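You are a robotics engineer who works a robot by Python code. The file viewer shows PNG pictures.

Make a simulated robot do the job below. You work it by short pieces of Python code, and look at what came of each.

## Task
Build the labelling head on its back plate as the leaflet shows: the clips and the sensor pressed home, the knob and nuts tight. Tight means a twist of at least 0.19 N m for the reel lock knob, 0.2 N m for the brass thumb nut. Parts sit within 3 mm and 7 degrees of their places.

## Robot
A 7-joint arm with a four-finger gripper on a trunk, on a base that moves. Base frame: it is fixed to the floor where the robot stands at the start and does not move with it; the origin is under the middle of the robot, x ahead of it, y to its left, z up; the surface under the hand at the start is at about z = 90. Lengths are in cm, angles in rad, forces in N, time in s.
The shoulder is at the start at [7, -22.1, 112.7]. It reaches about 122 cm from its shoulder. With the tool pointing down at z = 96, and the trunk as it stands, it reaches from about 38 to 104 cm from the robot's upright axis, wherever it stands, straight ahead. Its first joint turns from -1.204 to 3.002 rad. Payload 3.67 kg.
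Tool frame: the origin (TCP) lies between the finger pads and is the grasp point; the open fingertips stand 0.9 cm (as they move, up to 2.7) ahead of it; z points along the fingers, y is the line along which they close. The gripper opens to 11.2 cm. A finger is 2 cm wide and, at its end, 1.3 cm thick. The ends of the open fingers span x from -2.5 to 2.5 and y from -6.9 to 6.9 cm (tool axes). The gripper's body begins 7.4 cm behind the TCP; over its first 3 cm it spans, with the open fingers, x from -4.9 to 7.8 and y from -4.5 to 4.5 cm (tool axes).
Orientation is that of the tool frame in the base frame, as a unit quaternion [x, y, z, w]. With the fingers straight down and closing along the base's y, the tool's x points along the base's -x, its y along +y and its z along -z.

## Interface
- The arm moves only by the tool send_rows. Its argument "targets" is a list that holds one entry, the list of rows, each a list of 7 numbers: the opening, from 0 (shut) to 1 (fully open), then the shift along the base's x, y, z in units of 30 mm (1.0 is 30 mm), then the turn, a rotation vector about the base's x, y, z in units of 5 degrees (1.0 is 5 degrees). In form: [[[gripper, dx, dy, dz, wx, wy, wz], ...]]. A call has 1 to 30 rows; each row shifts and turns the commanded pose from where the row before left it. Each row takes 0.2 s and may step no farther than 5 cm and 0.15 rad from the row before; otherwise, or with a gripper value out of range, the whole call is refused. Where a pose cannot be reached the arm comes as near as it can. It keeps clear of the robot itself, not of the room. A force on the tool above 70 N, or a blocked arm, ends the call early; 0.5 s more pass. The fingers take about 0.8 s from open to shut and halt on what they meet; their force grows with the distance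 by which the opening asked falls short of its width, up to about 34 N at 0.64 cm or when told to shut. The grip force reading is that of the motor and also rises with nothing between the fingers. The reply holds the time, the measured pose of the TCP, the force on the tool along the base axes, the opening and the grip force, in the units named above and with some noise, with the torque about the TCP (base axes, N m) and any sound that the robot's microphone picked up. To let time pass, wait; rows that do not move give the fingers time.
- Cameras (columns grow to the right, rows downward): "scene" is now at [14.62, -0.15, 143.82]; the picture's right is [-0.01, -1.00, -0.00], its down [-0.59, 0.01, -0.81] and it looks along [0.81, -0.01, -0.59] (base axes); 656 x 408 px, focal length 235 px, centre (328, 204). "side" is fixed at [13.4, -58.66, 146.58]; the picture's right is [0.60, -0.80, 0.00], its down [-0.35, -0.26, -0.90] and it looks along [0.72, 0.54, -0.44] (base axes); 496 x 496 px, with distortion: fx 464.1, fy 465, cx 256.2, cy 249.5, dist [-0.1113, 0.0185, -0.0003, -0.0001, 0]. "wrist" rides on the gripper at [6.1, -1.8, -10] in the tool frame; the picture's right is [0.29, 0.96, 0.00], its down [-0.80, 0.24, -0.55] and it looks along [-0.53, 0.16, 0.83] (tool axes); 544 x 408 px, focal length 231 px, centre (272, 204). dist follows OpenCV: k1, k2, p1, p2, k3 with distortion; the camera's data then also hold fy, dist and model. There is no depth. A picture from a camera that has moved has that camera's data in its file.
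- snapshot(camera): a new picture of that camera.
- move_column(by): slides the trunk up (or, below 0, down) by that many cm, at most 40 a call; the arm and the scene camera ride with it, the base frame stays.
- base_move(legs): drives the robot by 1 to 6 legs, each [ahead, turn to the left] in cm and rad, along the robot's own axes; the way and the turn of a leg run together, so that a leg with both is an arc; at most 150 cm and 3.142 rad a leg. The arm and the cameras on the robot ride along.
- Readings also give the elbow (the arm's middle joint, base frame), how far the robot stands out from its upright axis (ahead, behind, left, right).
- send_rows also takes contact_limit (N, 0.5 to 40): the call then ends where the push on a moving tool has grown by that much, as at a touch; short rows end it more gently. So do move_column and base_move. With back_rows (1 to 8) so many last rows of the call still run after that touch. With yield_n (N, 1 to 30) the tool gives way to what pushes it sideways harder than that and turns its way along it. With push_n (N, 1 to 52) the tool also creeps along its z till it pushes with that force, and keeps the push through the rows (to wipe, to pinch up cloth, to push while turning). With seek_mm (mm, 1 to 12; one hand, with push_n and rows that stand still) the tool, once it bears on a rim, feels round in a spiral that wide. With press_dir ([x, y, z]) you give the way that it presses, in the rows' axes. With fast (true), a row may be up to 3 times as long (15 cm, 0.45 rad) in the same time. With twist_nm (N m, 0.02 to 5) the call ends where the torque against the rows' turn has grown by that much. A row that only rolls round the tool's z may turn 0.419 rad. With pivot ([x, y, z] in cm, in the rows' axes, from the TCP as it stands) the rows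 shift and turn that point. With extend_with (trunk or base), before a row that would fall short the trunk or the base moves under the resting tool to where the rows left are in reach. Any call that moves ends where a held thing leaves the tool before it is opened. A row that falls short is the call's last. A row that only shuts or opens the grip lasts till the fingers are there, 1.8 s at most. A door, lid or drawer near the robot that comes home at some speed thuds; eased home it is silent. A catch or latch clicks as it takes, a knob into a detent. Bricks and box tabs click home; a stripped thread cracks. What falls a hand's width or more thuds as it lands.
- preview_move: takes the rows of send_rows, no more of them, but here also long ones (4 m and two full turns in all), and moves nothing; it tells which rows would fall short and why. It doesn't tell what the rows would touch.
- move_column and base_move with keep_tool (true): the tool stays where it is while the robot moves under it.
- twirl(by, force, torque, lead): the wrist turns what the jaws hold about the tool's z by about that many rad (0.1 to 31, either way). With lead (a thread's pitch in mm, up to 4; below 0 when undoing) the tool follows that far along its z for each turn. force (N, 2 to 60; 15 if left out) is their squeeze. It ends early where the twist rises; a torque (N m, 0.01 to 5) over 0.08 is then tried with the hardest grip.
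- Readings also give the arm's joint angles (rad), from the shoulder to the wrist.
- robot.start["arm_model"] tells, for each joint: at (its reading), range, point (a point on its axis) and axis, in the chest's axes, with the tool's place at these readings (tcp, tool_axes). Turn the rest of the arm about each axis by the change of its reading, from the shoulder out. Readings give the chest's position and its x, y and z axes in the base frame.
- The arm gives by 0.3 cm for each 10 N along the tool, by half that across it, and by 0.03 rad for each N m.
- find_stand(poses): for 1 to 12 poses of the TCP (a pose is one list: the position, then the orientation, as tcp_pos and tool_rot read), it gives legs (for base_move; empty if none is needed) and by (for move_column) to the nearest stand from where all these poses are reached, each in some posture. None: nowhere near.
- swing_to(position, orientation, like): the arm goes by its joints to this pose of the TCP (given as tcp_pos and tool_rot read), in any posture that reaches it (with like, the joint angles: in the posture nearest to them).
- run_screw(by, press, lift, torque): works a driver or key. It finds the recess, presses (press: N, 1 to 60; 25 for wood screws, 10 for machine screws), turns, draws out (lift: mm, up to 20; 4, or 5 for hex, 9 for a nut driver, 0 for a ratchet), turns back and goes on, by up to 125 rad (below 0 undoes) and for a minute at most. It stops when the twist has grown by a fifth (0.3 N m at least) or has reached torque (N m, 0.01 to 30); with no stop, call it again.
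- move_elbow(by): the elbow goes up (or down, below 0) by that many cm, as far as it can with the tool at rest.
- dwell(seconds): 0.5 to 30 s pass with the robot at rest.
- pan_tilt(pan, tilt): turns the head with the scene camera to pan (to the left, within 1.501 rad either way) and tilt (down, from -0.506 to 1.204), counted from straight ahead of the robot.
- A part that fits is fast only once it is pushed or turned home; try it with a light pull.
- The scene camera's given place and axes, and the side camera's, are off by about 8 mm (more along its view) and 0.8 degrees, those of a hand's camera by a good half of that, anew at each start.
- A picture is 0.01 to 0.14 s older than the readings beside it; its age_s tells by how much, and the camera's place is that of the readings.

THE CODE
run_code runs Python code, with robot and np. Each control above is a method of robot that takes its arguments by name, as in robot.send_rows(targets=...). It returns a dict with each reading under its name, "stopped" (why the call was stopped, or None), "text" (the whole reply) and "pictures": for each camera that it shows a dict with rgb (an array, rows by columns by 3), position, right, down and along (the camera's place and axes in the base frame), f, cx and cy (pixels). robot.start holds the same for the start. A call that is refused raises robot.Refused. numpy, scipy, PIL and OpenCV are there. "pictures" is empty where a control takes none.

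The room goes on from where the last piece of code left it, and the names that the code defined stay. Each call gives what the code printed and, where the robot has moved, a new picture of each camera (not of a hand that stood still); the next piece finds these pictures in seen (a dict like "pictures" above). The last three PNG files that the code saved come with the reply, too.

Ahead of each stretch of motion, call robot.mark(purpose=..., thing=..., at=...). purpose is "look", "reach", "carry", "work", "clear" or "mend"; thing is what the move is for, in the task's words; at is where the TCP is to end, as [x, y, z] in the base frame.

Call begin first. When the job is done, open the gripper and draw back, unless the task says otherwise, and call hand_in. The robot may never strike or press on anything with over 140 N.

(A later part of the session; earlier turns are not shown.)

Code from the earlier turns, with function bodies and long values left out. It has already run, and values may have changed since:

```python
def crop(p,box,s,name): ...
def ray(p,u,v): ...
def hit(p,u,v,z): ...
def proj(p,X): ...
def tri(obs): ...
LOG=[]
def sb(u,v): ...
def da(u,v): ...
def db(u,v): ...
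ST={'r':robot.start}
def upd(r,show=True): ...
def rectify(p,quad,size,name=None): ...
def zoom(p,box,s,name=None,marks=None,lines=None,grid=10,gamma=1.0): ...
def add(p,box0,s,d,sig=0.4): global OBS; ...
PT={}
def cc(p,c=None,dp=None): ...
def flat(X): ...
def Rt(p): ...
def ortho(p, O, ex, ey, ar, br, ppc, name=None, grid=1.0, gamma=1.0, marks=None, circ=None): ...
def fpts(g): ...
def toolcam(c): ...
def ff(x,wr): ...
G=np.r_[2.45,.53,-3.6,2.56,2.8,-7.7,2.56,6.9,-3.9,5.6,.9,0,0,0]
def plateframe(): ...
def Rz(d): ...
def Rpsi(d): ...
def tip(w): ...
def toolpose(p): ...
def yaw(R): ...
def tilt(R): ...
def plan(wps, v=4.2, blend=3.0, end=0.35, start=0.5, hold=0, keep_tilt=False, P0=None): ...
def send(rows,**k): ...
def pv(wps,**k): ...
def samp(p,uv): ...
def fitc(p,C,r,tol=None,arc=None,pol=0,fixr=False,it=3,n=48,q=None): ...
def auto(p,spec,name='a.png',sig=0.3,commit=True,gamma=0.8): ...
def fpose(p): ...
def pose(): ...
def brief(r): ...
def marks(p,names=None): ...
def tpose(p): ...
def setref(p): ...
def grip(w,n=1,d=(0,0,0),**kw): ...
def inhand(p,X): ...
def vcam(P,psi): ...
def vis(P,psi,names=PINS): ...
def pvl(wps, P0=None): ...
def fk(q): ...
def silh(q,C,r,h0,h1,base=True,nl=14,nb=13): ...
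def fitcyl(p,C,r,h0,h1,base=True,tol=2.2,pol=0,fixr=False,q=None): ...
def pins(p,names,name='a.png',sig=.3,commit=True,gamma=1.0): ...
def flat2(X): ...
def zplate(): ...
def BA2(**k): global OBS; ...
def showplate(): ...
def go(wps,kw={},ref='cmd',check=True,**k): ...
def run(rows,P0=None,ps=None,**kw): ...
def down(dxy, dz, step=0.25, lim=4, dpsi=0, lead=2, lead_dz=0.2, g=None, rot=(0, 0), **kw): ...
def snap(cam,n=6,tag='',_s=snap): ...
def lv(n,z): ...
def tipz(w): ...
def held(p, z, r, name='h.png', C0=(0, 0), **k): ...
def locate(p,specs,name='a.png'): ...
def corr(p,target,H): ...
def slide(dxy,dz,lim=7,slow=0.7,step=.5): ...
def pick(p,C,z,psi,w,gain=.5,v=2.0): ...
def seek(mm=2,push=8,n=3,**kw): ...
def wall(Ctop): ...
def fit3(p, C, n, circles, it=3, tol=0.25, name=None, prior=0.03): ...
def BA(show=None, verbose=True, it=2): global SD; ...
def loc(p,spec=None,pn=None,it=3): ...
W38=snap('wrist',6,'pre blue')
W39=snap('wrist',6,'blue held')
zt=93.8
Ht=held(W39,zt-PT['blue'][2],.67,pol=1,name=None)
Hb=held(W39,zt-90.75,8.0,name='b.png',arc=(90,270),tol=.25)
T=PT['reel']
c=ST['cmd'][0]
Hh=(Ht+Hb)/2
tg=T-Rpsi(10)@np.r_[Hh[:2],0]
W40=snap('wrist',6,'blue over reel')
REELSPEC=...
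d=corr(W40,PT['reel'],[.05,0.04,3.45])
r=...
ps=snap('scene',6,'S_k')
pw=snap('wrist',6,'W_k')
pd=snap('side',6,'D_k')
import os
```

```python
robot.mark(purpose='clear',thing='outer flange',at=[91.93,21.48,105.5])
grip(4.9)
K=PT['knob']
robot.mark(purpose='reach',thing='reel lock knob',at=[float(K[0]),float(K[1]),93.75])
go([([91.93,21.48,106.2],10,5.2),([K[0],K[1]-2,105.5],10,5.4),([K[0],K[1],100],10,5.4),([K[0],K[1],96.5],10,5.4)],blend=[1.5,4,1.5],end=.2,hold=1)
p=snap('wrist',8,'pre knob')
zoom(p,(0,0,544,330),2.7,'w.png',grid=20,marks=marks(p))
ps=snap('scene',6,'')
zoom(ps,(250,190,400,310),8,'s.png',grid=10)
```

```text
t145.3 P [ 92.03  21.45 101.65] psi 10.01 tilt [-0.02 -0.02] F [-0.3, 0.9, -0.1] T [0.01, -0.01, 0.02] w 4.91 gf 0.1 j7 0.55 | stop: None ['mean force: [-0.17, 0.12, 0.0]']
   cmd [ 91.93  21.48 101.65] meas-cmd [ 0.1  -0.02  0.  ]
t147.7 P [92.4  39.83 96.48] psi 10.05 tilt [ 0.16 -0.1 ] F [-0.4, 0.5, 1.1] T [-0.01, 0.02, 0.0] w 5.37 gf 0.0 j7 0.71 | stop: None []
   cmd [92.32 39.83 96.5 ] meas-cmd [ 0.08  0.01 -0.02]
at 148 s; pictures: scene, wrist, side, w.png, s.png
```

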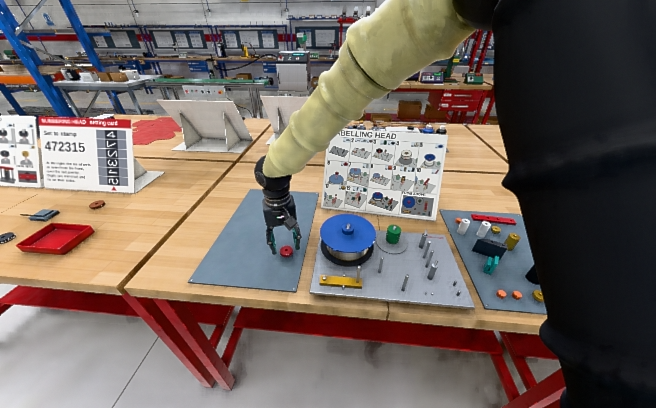

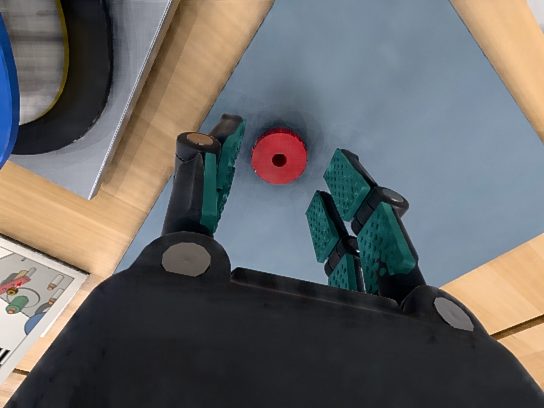

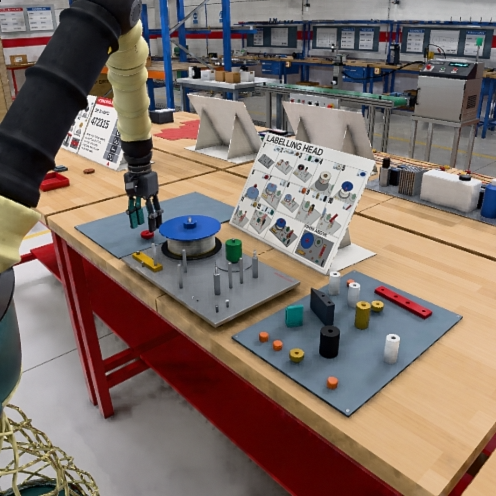

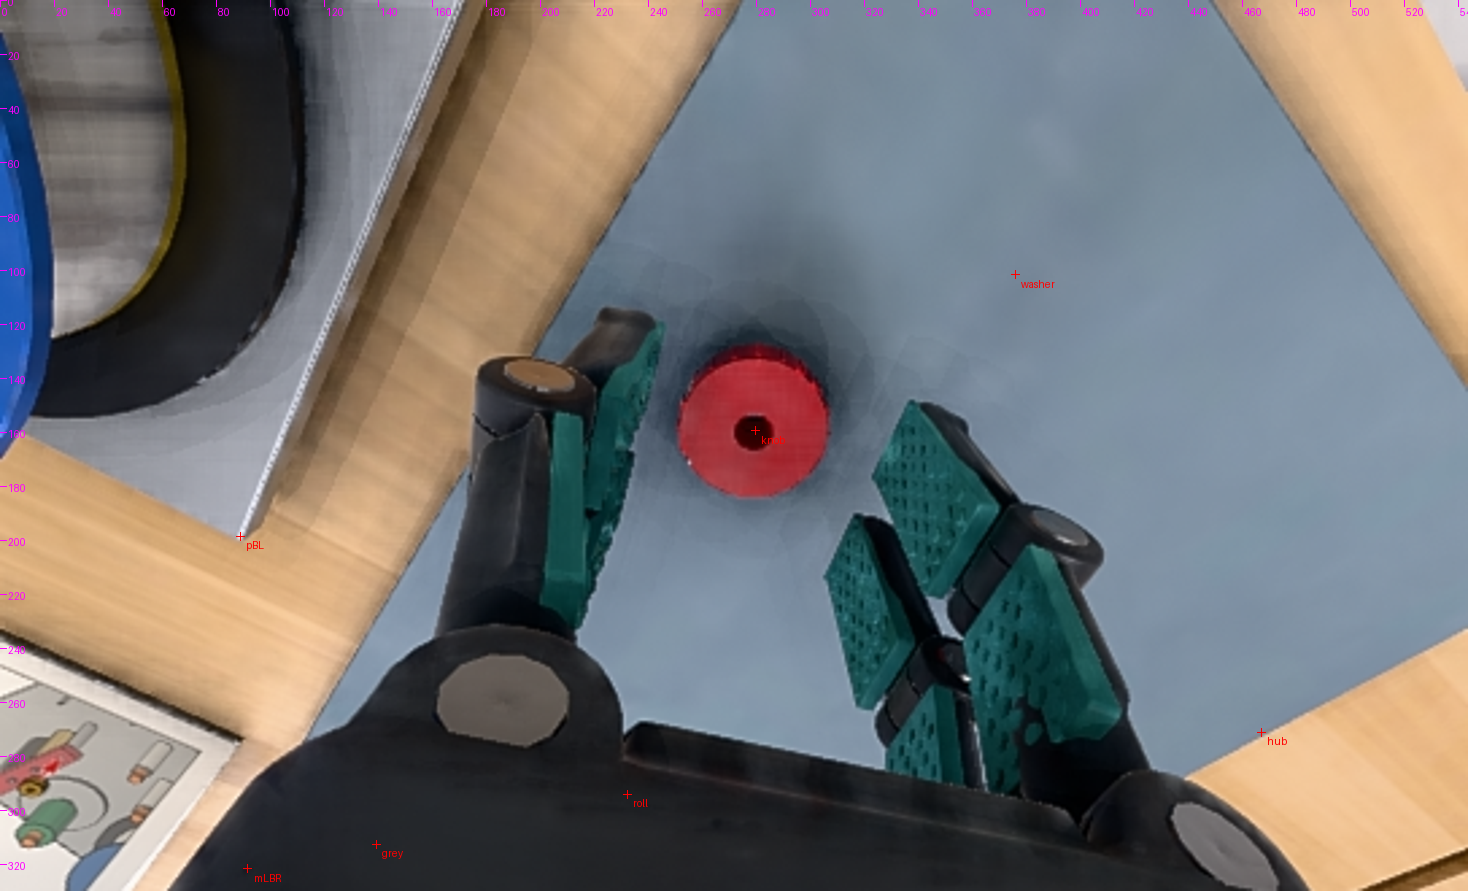

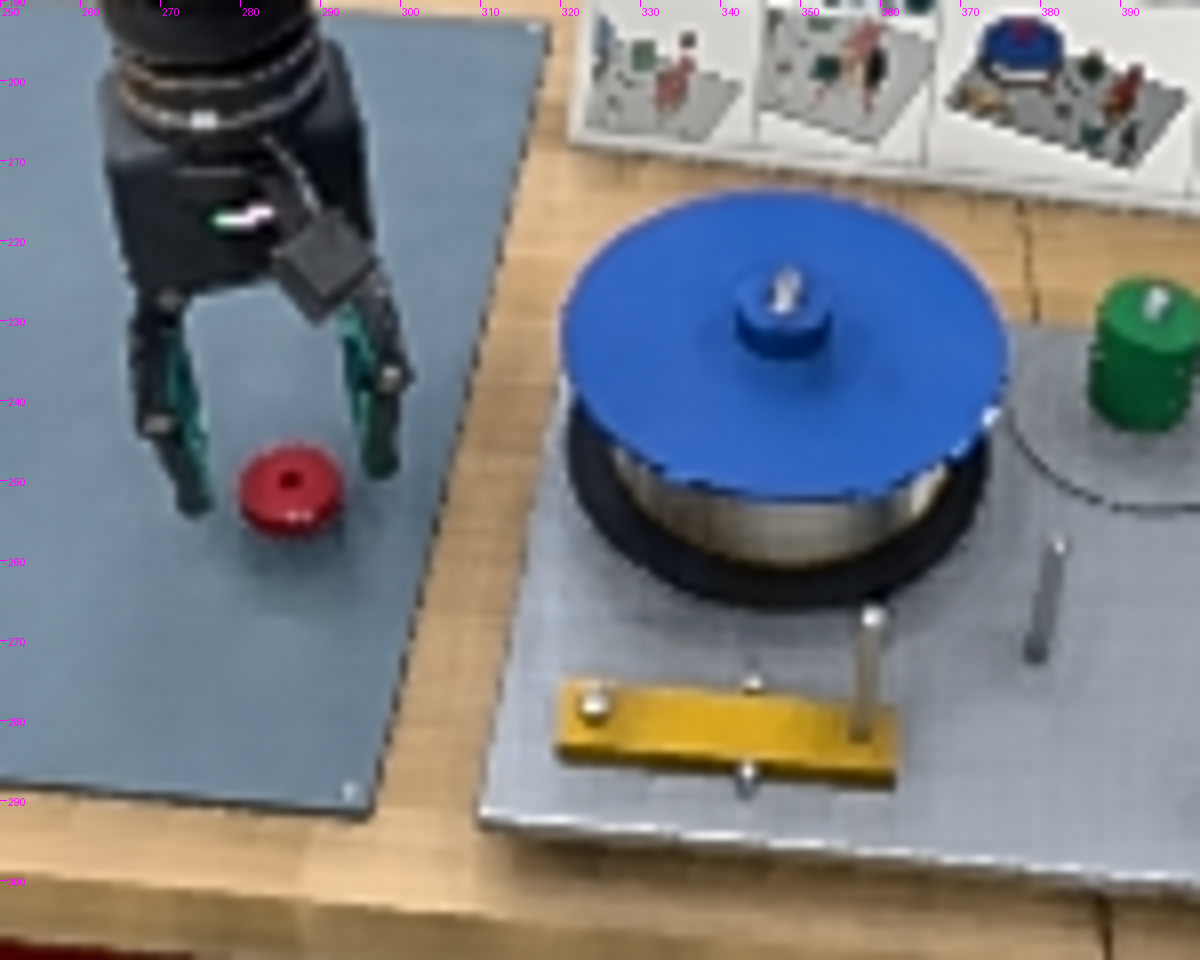

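```python
o=auto(p,{'knob':dict(r=.47,pol=1,tol=.2)},'b.png',commit=False)
o2=auto(p,{'knobo':dict(r=1.85,C=PT['knob'],tol=.2,arc=(-100,100))},'c.png',commit=False)
C=o['knob'][0]
pick(p,C,93.7,10,5.4,gain=.2)
grip(0,n=2)
p=snap('wrist',8,'knob held')
H=held(p,93.7-92.1,.47,pol=1,tol=.2)
```

```text
knob C [92.39 39.83 92.1 ] r 0.488 e 0.09 d [0.07 0.01]
knobo C [92.34 39.81 92.1 ] r 1.917 e 0.17 d 
meas-chain [ 0.08  0.01 -0.02]
t148.9 P [92.43 40.01 93.89] psi 10.08 tilt [ 0.22 -0.16] F [-0.6, -0.2, 0.0] T [0.01, 0.03, 0.02] w 5.37 gf 0.0 j7 0.71 | stop: None []
   cmd [92.37 39.83 93.7 ] meas-cmd [0.06 0.17 0.19]
t150.0 P [92.42 39.96 93.85] psi 10.09 tilt [ 0.2  -0.13] F [-0.3, 0.1, -0.2] T [0.02, -0.01, 0.01] w 3.53 gf 33.8 j7 0.71 | stop: None ['mean force: [-0.04, 0.24, 0.39]']
   cmd [92.37 39.83 93.7 ] meas-cmd [0.05 0.13 0.15]
held [-0.02 -0.    1.6 ] r 0.481 e 0.15
at 150 s; pictures: scene, wrist, side, b.png, c.png, h.png
```

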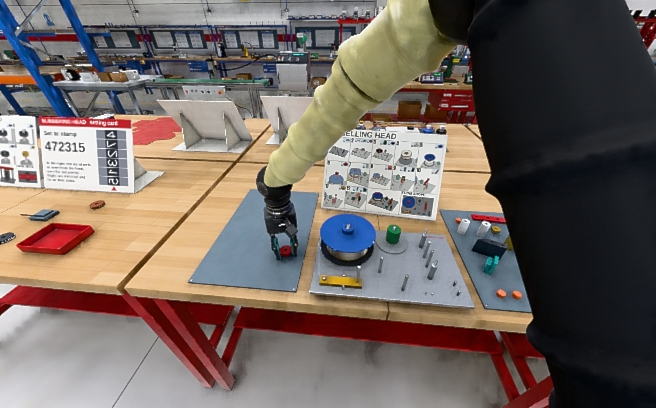

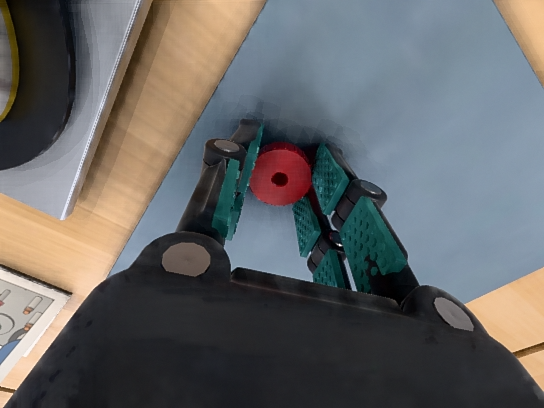

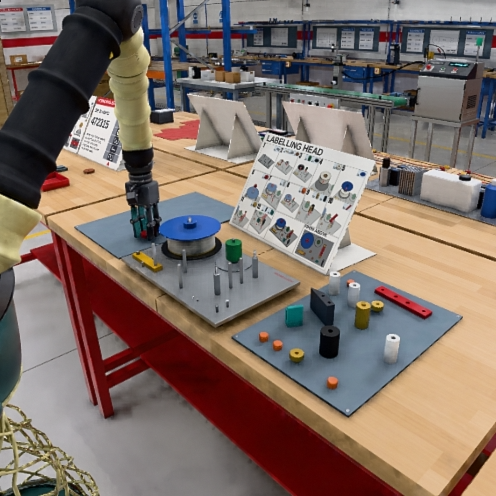

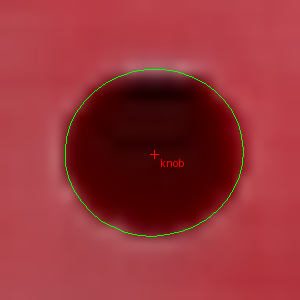

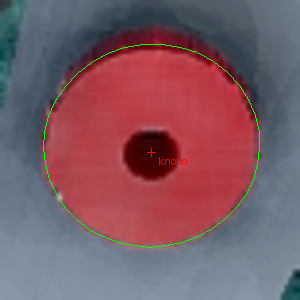

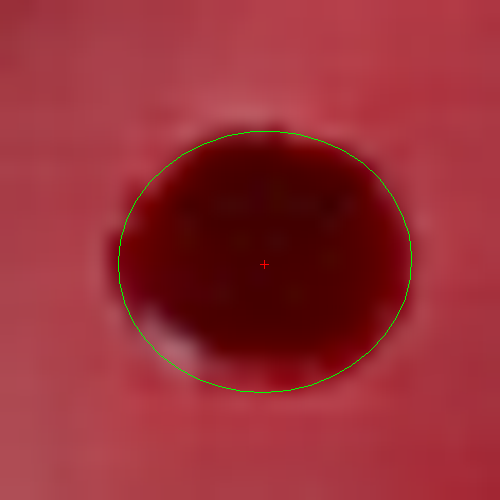

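```python
T=np.array([91.93,21.48])
robot.mark(purpose='carry',thing='reel lock knob',at=[91.93,21.48,104.6])
c=ST['cmd'][0]
go([([c[0],c[1],104.5],10,0),([T[0],T[1]+3,107.2],10,0),([T[0],T[1],106.8],10,0),([T[0],T[1],105.35],10,0)],blend=[4,1.5,.8],end=.14,hold=1)
p=snap('wrist',8,'knob over reel')
sp={k:v for k,v in REELSPEC.items() if k!='knob'}
P,R=loc(p,sp)
H=held(p,1.75,.47,pol=1,tol=.2)
H2=held(p,1.75,1.9,name='c.png',tol=.15,arc=(-60,60),fixr=True)
corr(p,lv('reel',P[2]-1.75),H)
```

```text
t152.6 P [ 91.94  21.61 105.54] psi 10.02 tilt [0.19 0.01] F [-0.3, 0.3, -0.1] T [0.04, -0.01, 0.0] w 3.53 gf 33.3 j7 0.53 | stop: None []
   cmd [ 91.93  21.48 105.35] meas-cmd [0.01 0.13 0.19]
rew C [92.52  7.47 98.79] r 0.288 e 0.11 d [ 0.11 -0.  ]
piv C [80.21 29.39 93.97] r 0.379 e 0.05 d [0.04 0.18]
stopB C [80.81 24.13 93.51] r 0.195 e 0.08 d [0.04 0.13]
mLFR C [80.19 37.59 90.29] r 0.296 e 0.09 d [0.05 0.24]
66 knob over reel n 4 rms 0.07 dp [-0.07 -0.07 -0.13] [-0.05  0.01  0.03] []
at [ 91.87  21.53 105.41] psi 10.05 [ 0.17 -0.04] read [ 91.92  21.5  105.43] meas-chain [-0.06  0.05  0.06]
held [-0.1   0.03  1.75] r 0.490 e 0.13
held [-0.02  0.02  1.75] r 1.900 e 0.15
corr [-0.08 -0.08 -0.  ]
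at 153 s; pictures: scene, wrist, side, b.png, h.png, c.png
```

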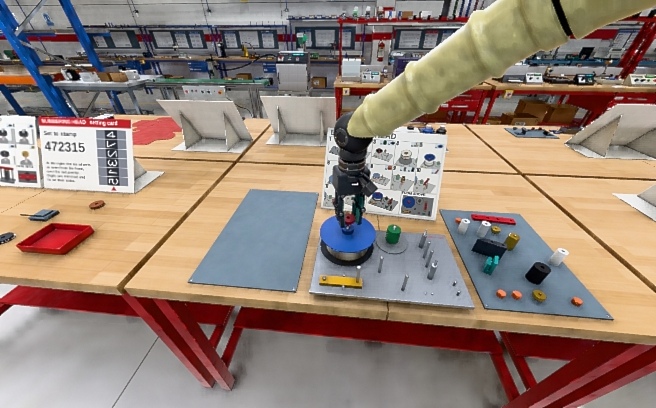

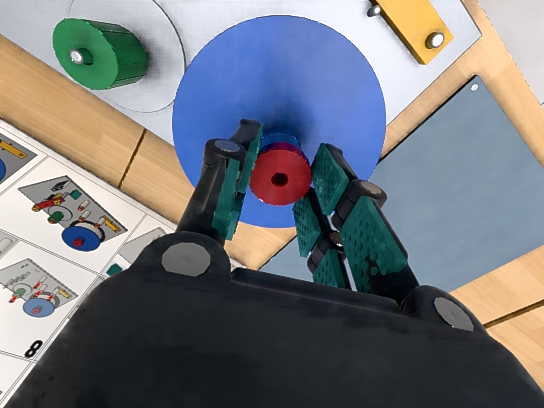

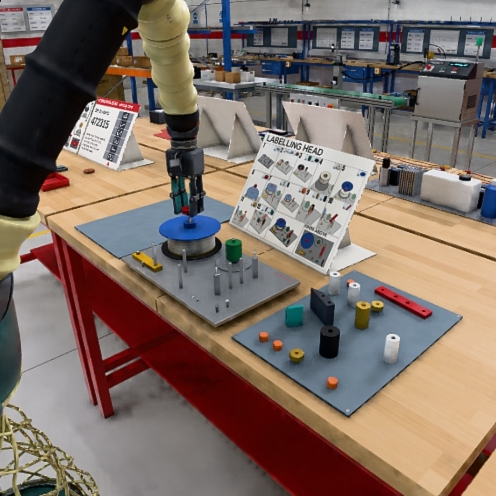

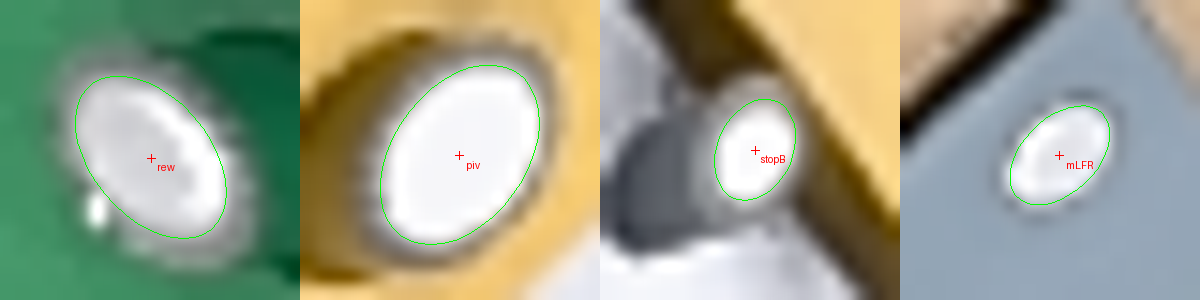

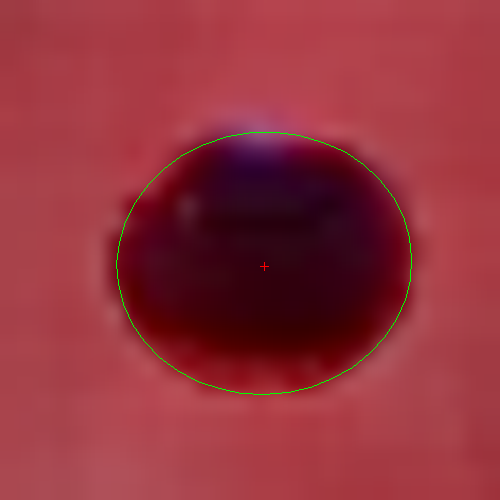

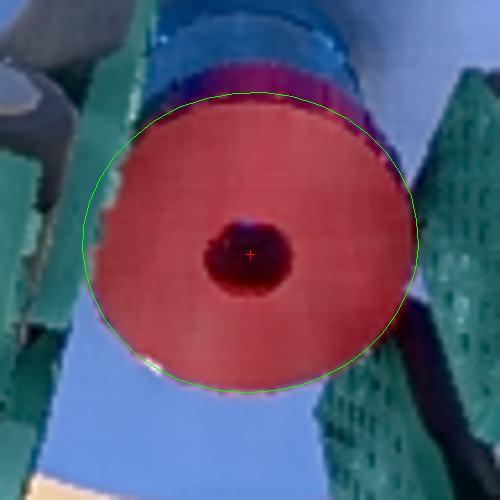

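```python
c0=ST['cmd'][0].copy()
r=down((-0.02,0),1.6,step=.15,lim=6)
p=snap('wrist',8,'knob on stud')
P,R=loc(p,sp)
H=held(p,1.75,.47,pol=1,tol=.2)
```

```text
t155.2 P [ 91.84  21.44 104.25] psi 10.10 tilt [ 0.11 -0.21] F [-2.0, -0.8, 1.3] T [-0.06, 0.05, 0.0] w 3.53 gf 33.8 j7 0.54 | stop: stopped in row 11: the force on the tool changed by as much as was asked; the commanded pose now lies on the row's line, as far along as the tool got ["stopped in row 11: the force on the tool changed by as much as was asked; the commanded pose now lies on the row's line, as far along as the tool got"]
rew C [92.44  7.36 98.8 ] r 0.278 e 0.10 d [ 0.03 -0.11]
piv C [80.13 29.22 93.98] r 0.377 e 0.05 d [-0.04  0.01]
stopB C [80.74 23.98 93.51] r 0.182 e 0.07 d [-0.02 -0.02]
mLFR C [80.09 37.4  90.3 ] r 0.285 e 0.11 d [-0.04  0.04]
67 knob on stud n 4 rms 0.08 dp [ 0.01  0.04 -0.08] [-0.01 -0.   -0.01] []
at [ 91.85  21.48 104.16] psi 10.08 [ 0.12 -0.22] read [ 91.9   21.33 104.36] meas-chain None
held [-0.08  0.02  1.75] r 0.492 e 0.12
at 155 s; pictures: scene, wrist, side, b.png, h.png
```

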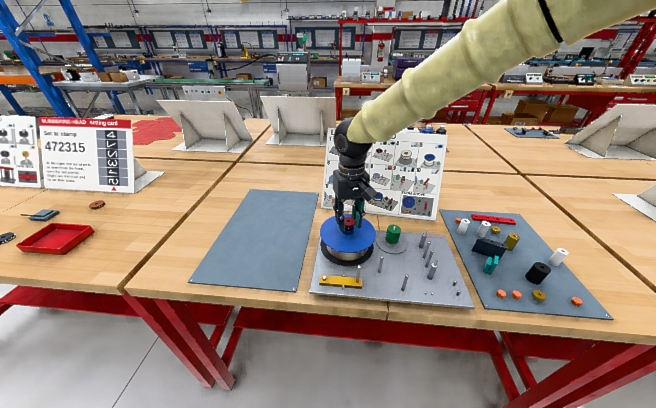

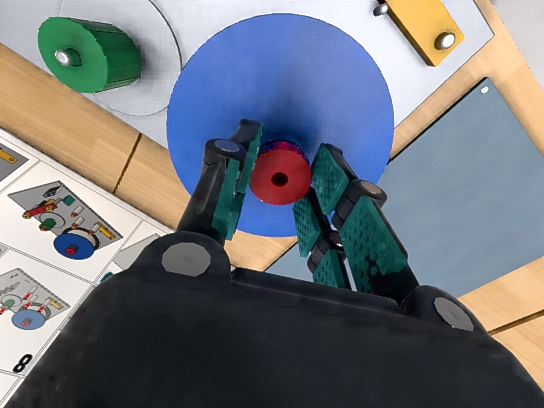

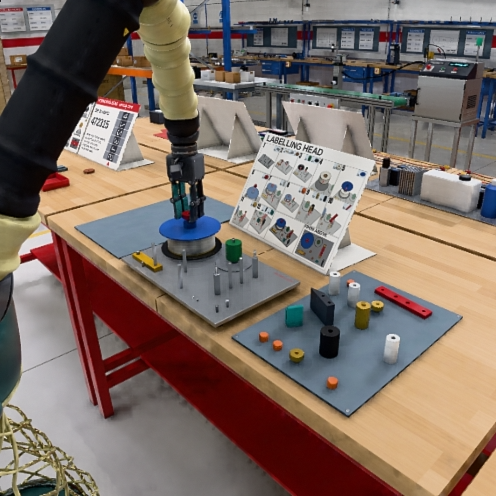

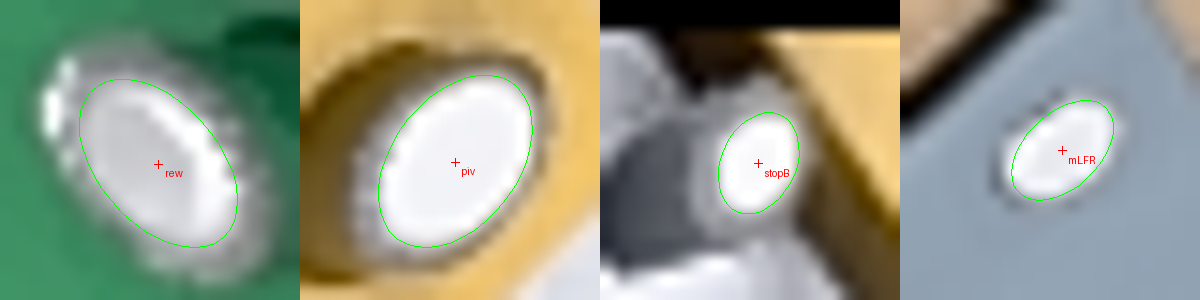

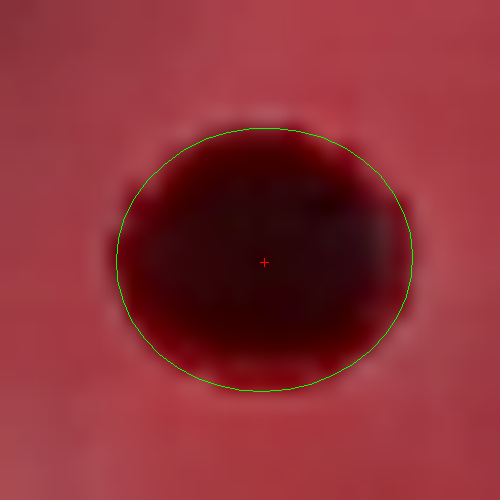

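```python
robot.mark(purpose='work',thing='reel lock knob',at=[91.9,21.48,103.5])
r=robot.twirl(by=12.6,force=15,torque=0.27,lead=1.25)
brief(r)
p=snap('wrist',8,'knob twirl1')
zoom(p,(0,0,544,330),2.7,'w.png',grid=20,marks=marks(p))
ps=snap('scene',6,''); pd=snap('side',6,'')
zoom(ps,(315,190,385,250),12,'s.png',grid=10)
zoom(pd,(155,180,225,240),12,'d.png',grid=10)
```

```text
t205.7 P [ 91.94  21.47 103.84] psi 8.07 tilt [ 0.06 -0.03] F [0.2, -0.3, 0.2] T [0.01, 0.03, 0.01] w 5.2 gf 0.1 j7 0.53 | stop: None ['mean force: [0.01, 0.01, 0.24]', 'fingers rolled: 12.601', 'strokes: 6']
at 206 s; pictures: scene, wrist, side, w.png, s.png, d.png
```

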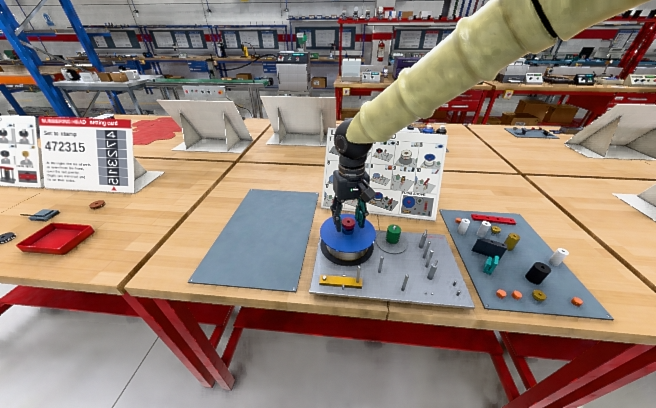

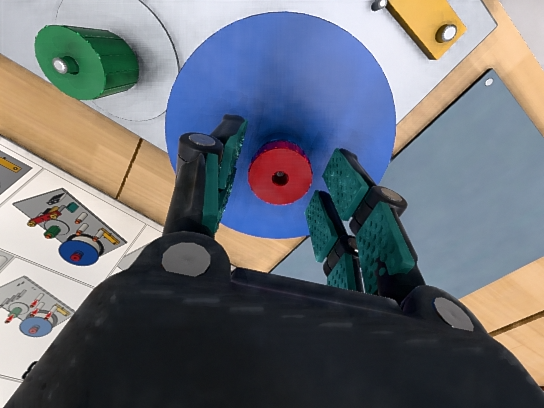

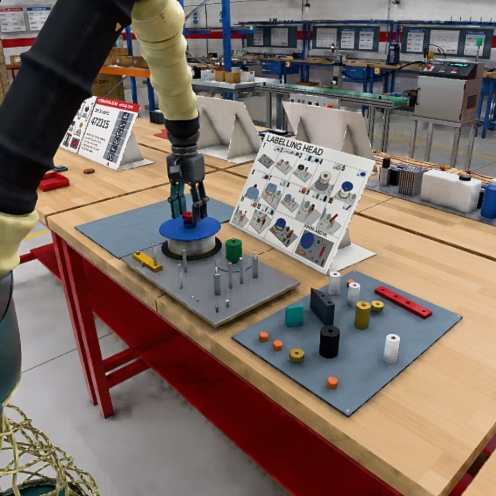

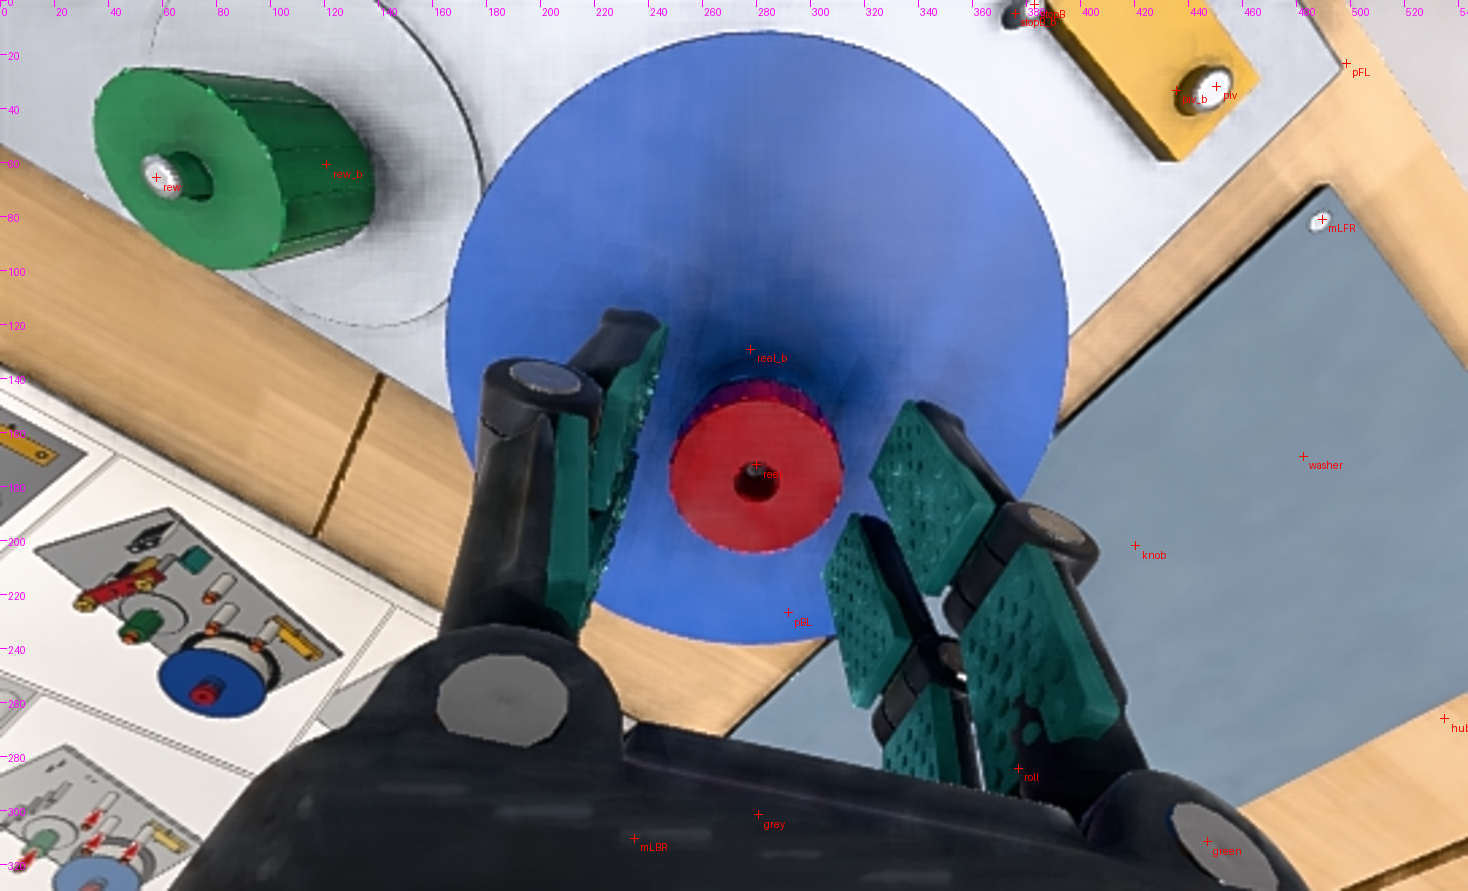

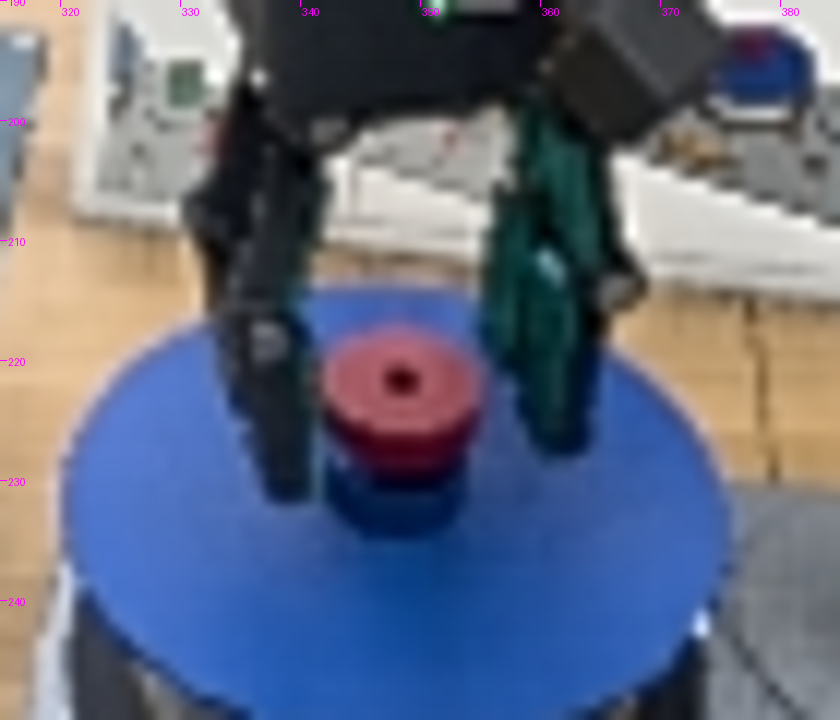

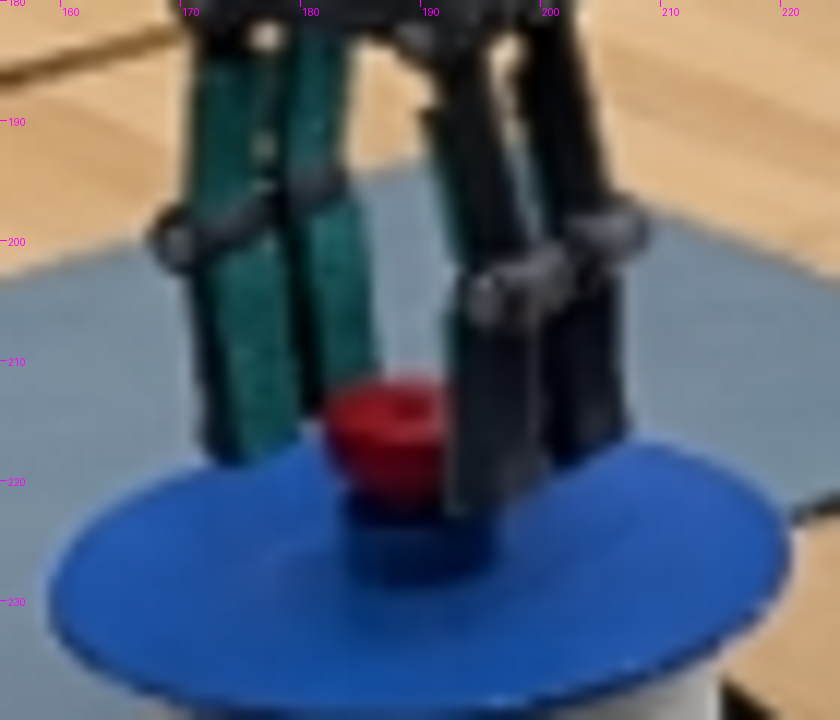

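```python
print(G[11:], r['text'])
def ktop(p,axis,r=.47,z0=102.,**k):
    # height of a hole centre that lies on a known upright axis
    q=cc(p);z=z0
    for _ in range(2):
        C,rr,e,_E=fitc(p,np.r_[axis[:2],z],r,pol=1,tol=.2,**k);u=proj(q,C)[0];d=ray(q,*u)
        t=((axis[:2]-q['position'][:2])@d[:2])/(d[:2]@d[:2]);X=q['position']+t*d;z=X[2]
    print('top',X,'r %.3f'%rr);return X
P,R=loc(p,sp)
ktop(p,PT['reel'])
ktop(LOG[67],PT['reel'],z0=102.4)
ST['g']=5.2/11.2; ST['cmd']=None
r=run([[ST['g'],0,0,0,0,0,4.5]]*8)
print(r["joints allow a turn about the tool's z of"])
```

```text
[-0.02  0.05  0.1 ] clock: 205.7
tcp_pos: [92.04, 21.47, 103.91]
tool_rot: [-0.071, 0.998, -0.001, -0.001]
ft_force: [0.2, -0.3, 0.2]
mean force: [0.01, 0.01, 0.24]
torque: [0.01, 0.03, 0.01]
width: 5.2
grasp_force: 0.1
joint angles: [2.608, 0.209, 0.49, 1.96, -0.559, -0.855, 0.527]
elbow: [60.93, -0.27, 155.61]
trunk travel left (down, up): [-57.8, 26.2]
robot x, y, heading: [27.15, 33.0, -0.067]
stands out: [72.5, 28.0, 30.0, 39.5]
chest position: [27.11, 32.9, 112.97]
chest axes: [[0.9978, -0.0659, -0.0001], [0.0659, 0.9978, 0.0002], [0.0001, -0.0002, 1.0]]
head pan, tilt: [-0.01, 0.627]
fingers rolled: 12.601
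strokes: 6
rew C [92.39  7.54 98.8 ] r 0.277 e 0.21 d [-0.02  0.07]
piv C [80.24 29.21 93.98] r 0.373 e 0.07 d [ 0.08 -0.  ]
stopB C [80.77 24.01 93.51] r 0.236 e 0.03 d [0.   0.01]
mLFR C [80.21 37.37 90.3 ] r 0.280 e 0.09 d [0.07 0.01]
68 knob twirl1 n 4 rms 0.31 dp [-0.02 -0.02  0.06] [-0.01  0.    0.07] []
at [ 91.92  21.45 103.89] psi 8.14 [ 0.05 -0.03] read [ 92.04  21.47 103.91] meas-chain None
top [ 91.9   21.47 102.21] r 0.495
top [ 91.89  21.49 102.5 ] r 0.488
t207.7 P [ 92.03  21.53 104.03] psi 188.03 tilt [0.2  0.25] F [0.1, 0.0, -1.1] T [-0.01, 0.0, 0.01] w 5.2 gf 0.0 j7 -2.19 | stop: None []
   cmd [ 91.94  21.47 103.84] meas-cmd [0.09 0.06 0.19]
[5.411, -0.873]
at 208 s; pictures: scene, wrist, side, b.png
```

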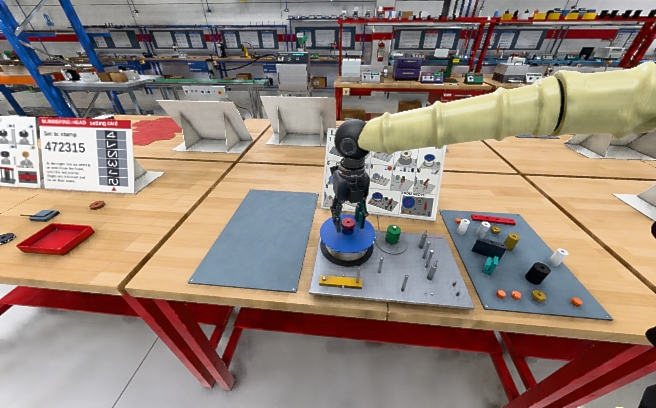

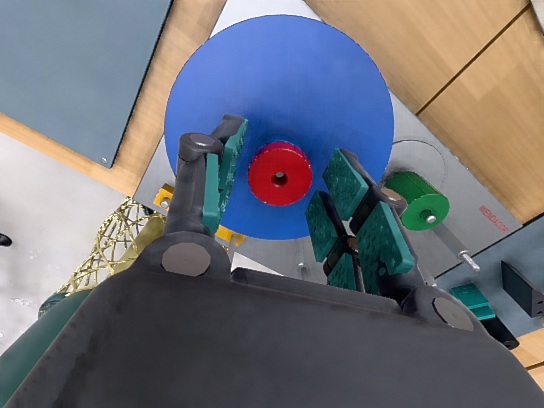

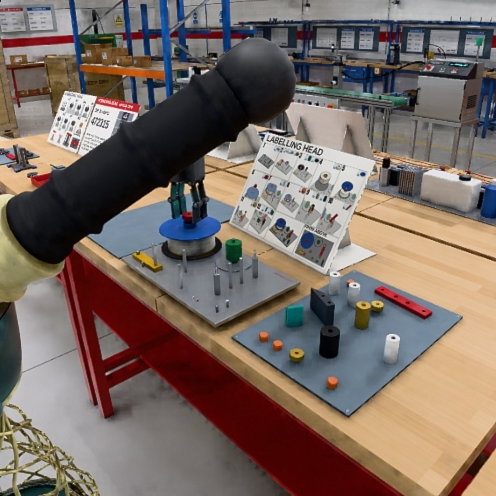

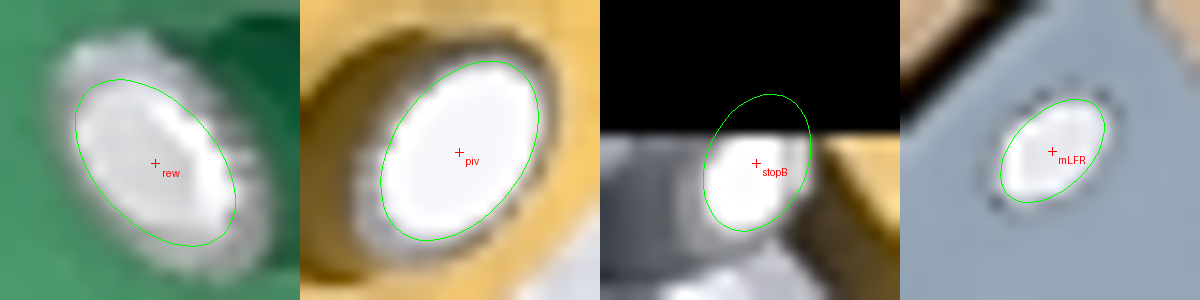

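```python
print(r['elbow'],r['joint angles'])
r=robot.twirl(by=31,force=15,torque=0.27,lead=1.25)
brief(r);print(r['elbow'],r['joint angles'])
p=snap('wrist',8,'knob twirl2')
ktop(p,PT['reel'],z0=101.8)
zoom(p,(0,0,544,330),2.7,'w.png',grid=20,marks=marks(p))
ps=snap('scene',6,''); pd=snap('side',6,'')
zoom(ps,(315,190,385,250),12,'s.png',grid=10)
zoom(pd,(155,180,225,240),12,'d.png',grid=10)
```

```text
[67.67, -18.08, 139.13] [2.227, 0.585, 1.033, 1.965, -1.112, -1.258, -2.19]
t257.6 P [ 91.78  21.31 103.63] psi 73.68 tilt [-0.31  0.49] F [0.3, 0.8, 0.3] T [-0.01, -0.01, 0.0] w 5.32 gf 0.1 j7 -0.30 | stop: the twist at the wrist rose to the torque asked for ['mean force: [0.02, -0.47, 0.19]', 'fingers rolled: 12.287', 'strokes: 6', 'stopped: the twist at the wrist rose to the torque asked for']
[65.6, -13.99, 145.41] [2.375, 0.489, 0.831, 1.962, -0.962, -1.107, -0.297]
top [ 91.87  21.49 101.78] r 0.435
at 258 s; pictures: scene, wrist, side, w.png, s.png, d.png
```

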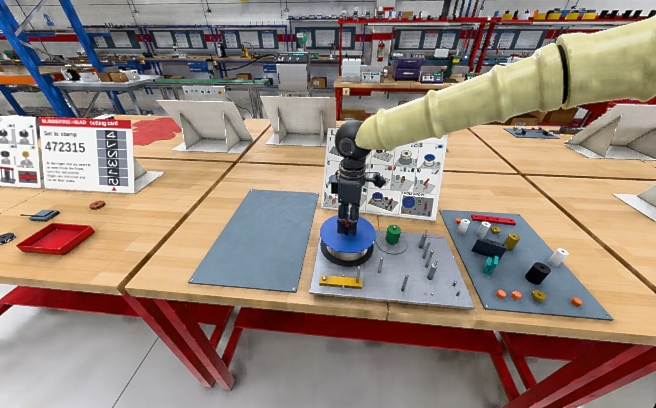

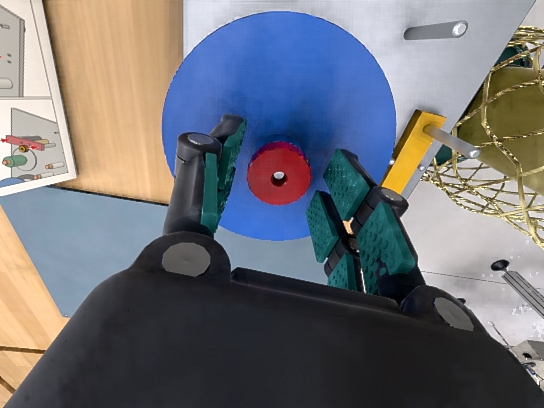

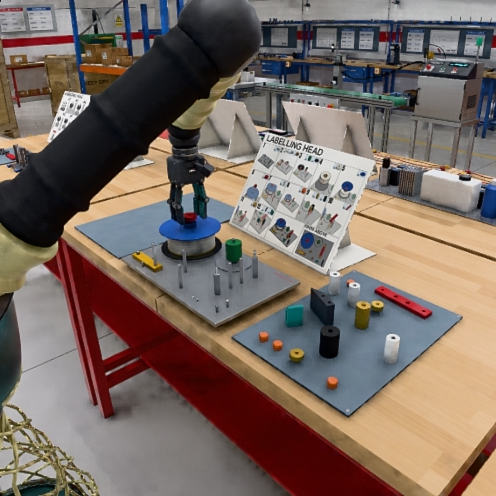

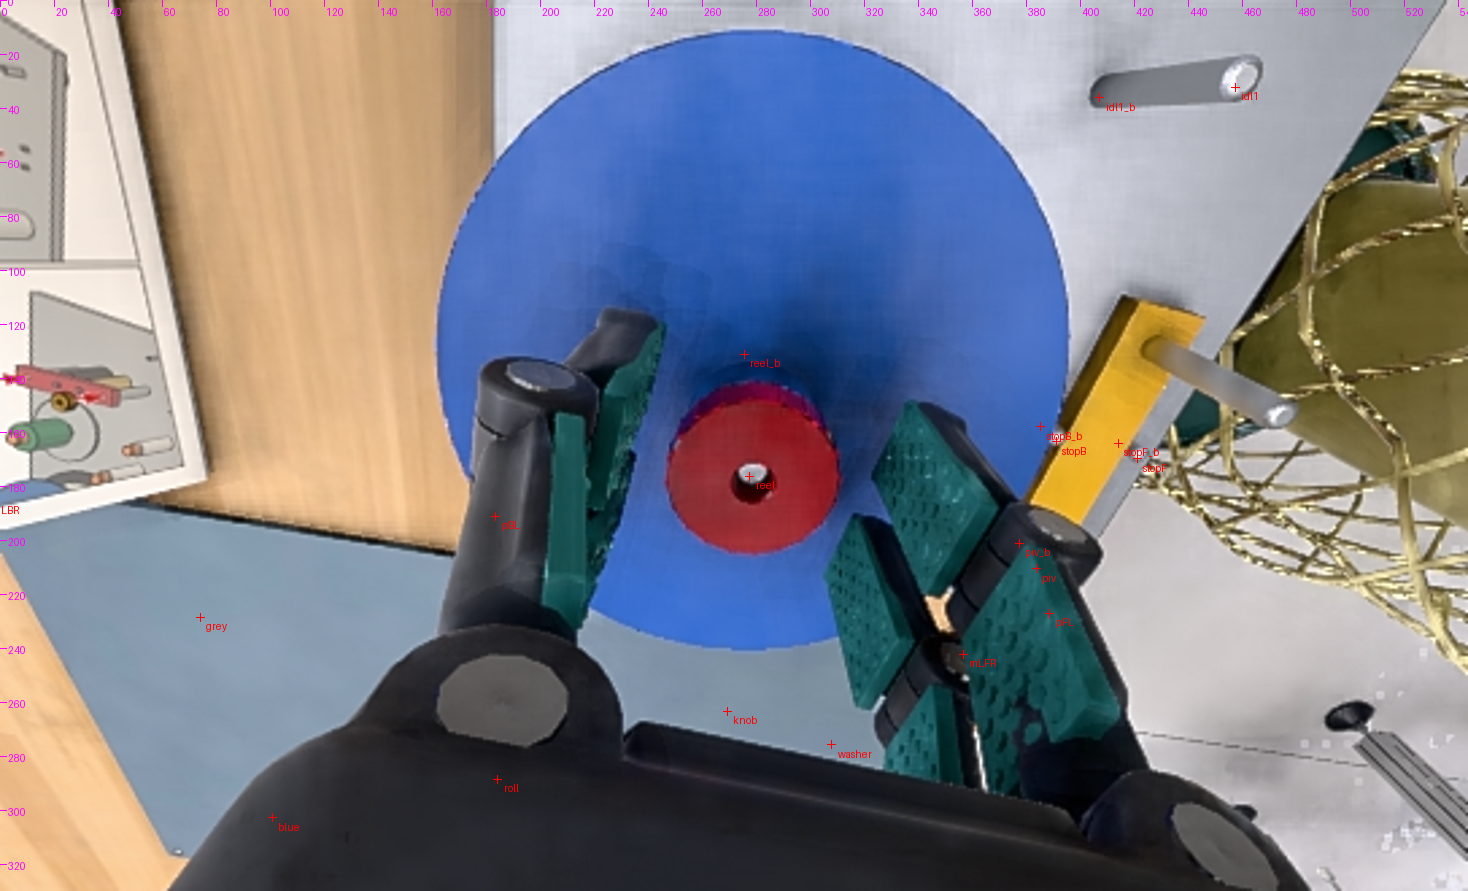

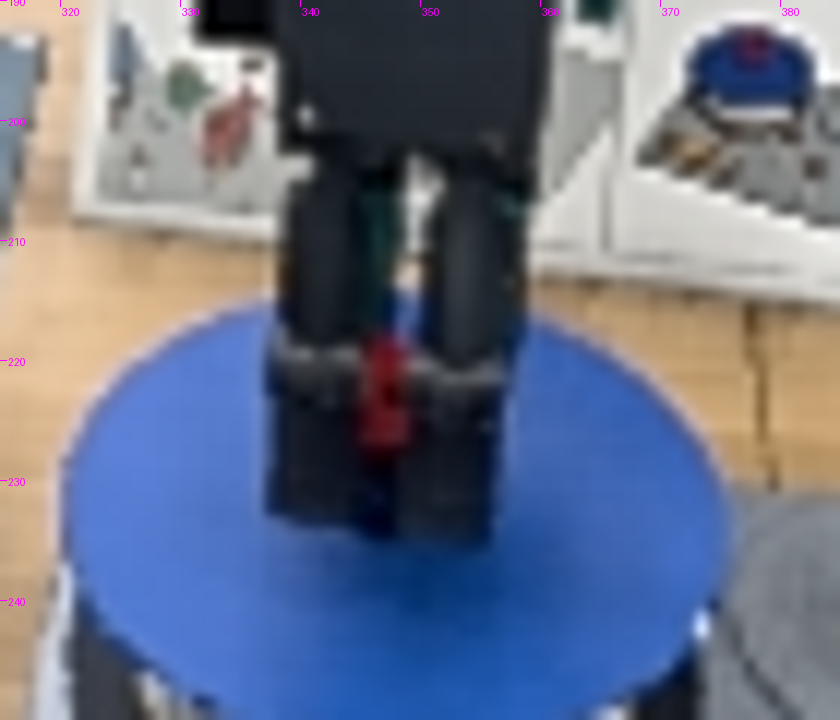

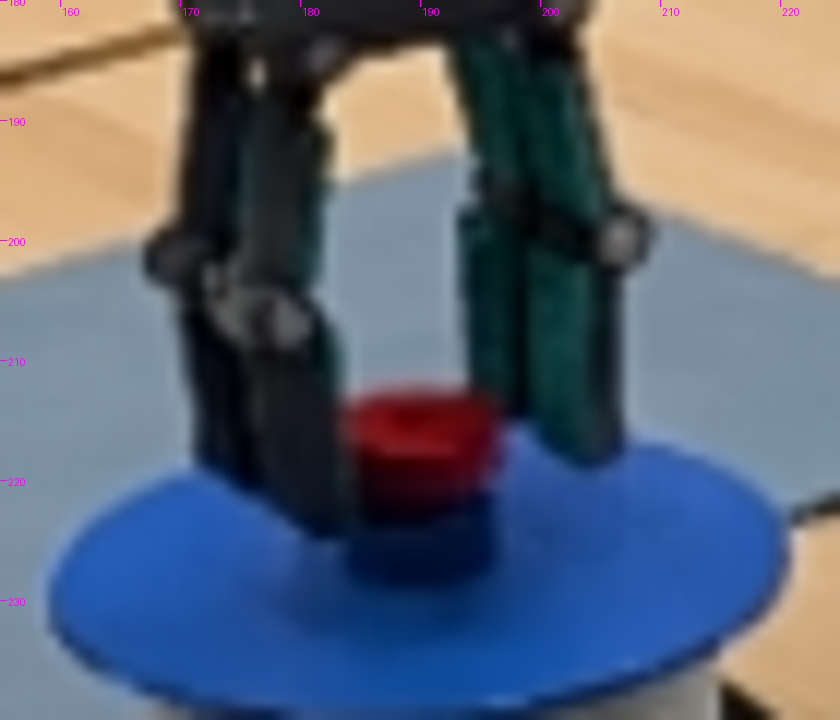

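```python
o=auto(p,{'idl1':dict(r=.28,pol=-1,tol=.14,uv=(459.5,28))},'b.png')
pins(p,[('idl1',dict(tol=.15,h1=4))],'c.png')
add(p,(0,0),1,{'mLBR':(66,315.5)},.8)
BA(show=p['id'])
P,R=tpose(p);print(P)
o=auto(p,{'ko':dict(r=1.9,C=lv('reel',101.9),tol=.15,fixr=True,arc=(10,180)),'bl':dict(r=8,C=lv('reel',98.7),tol=.3,arc=(200,330)),'dp':dict(r=.28,pol=-1,tol=.14,C=[78.6,20.8,99.2],uv=(473,152.5))},'a.png',commit=False)
for i in (66,67,68,p['id']):
    q=LOG[i]
    for z in (101.7,101.9,102.1,102.3,102.5):
        C,rr,e,_=fitc(q,lv('reel',z),1.9,tol=.2,arc=np.array((-75,75))+yaw(tpose(q)[1]))
        print(i,z,(C-PT['reel'])[:2],'r %.3f'%rr,end=' | ')
    print()
```

```text
idl1 C [81.91 13.95 97.97] r 0.278 e 0.19 d [-0.09 -0.14]
idl1 [82.   14.09 92.17] r 0.390 e 0.00 d [-0. -0.]
71 knob twirl2 n 3 rms 60.61 dp [ 0.    0.06 -0.07] [-0.04  0.01 -0.01] [('idl1', [-1.3, 1.9]), ('idl1_b', [0.6, -0.8]), ('mLBR', [-72.2, -129.7])]
[ 91.78  21.37 103.55]
ko C [ 91.82  21.33 101.9 ] r 1.900 e 0.17 d 
bl C [91.78 21.36 98.7 ] r 7.916 e 0.07 d 
dp C [78.8  20.63 99.2 ] r 0.148 e 0.21 d 
66 101.7 [-0.3  -0.12] r 1.964 | 66 101.9 [0.13 0.01] r 1.788 | 66 102.1 [-0.21  0.1 ] r 1.983 | 66 102.3 [-0.44 -0.24] r 2.287 | 66 102.5 [0.16 0.15] r 1.812 | 
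67 101.7 [0.52 0.06] r 1.766 | 67 101.9 [0.2  0.13] r 1.985 | 67 102.1 [0.11 0.08] r 1.954 | 67 102.3 [0.02 0.02] r 1.923 | 67 102.5 [-0.07 -0.03] r 1.892 | 
68 101.7 [0.19 0.08] r 1.968 | 68 101.9 [0.1  0.03] r 1.937 | 68 102.1 [ 0.01 -0.02] r 1.905 | 68 102.3 [-0.08 -0.07] r 1.874 | 68 102.5 [-0.17 -0.12] r 1.842 | 
71 101.7 [-0.08 -0.05] r 1.925 | 71 101.9 [-0.07 -0.15] r 1.892 | 71 102.1 [-0.07 -0.26] r 1.864 | 71 102.3 [-0.02 -0.22] r 1.744 | 71 102.5 [-0.09  0.3 ] r 1.585 |
at 258 s; pictures: b.png, c.png, a.png
```

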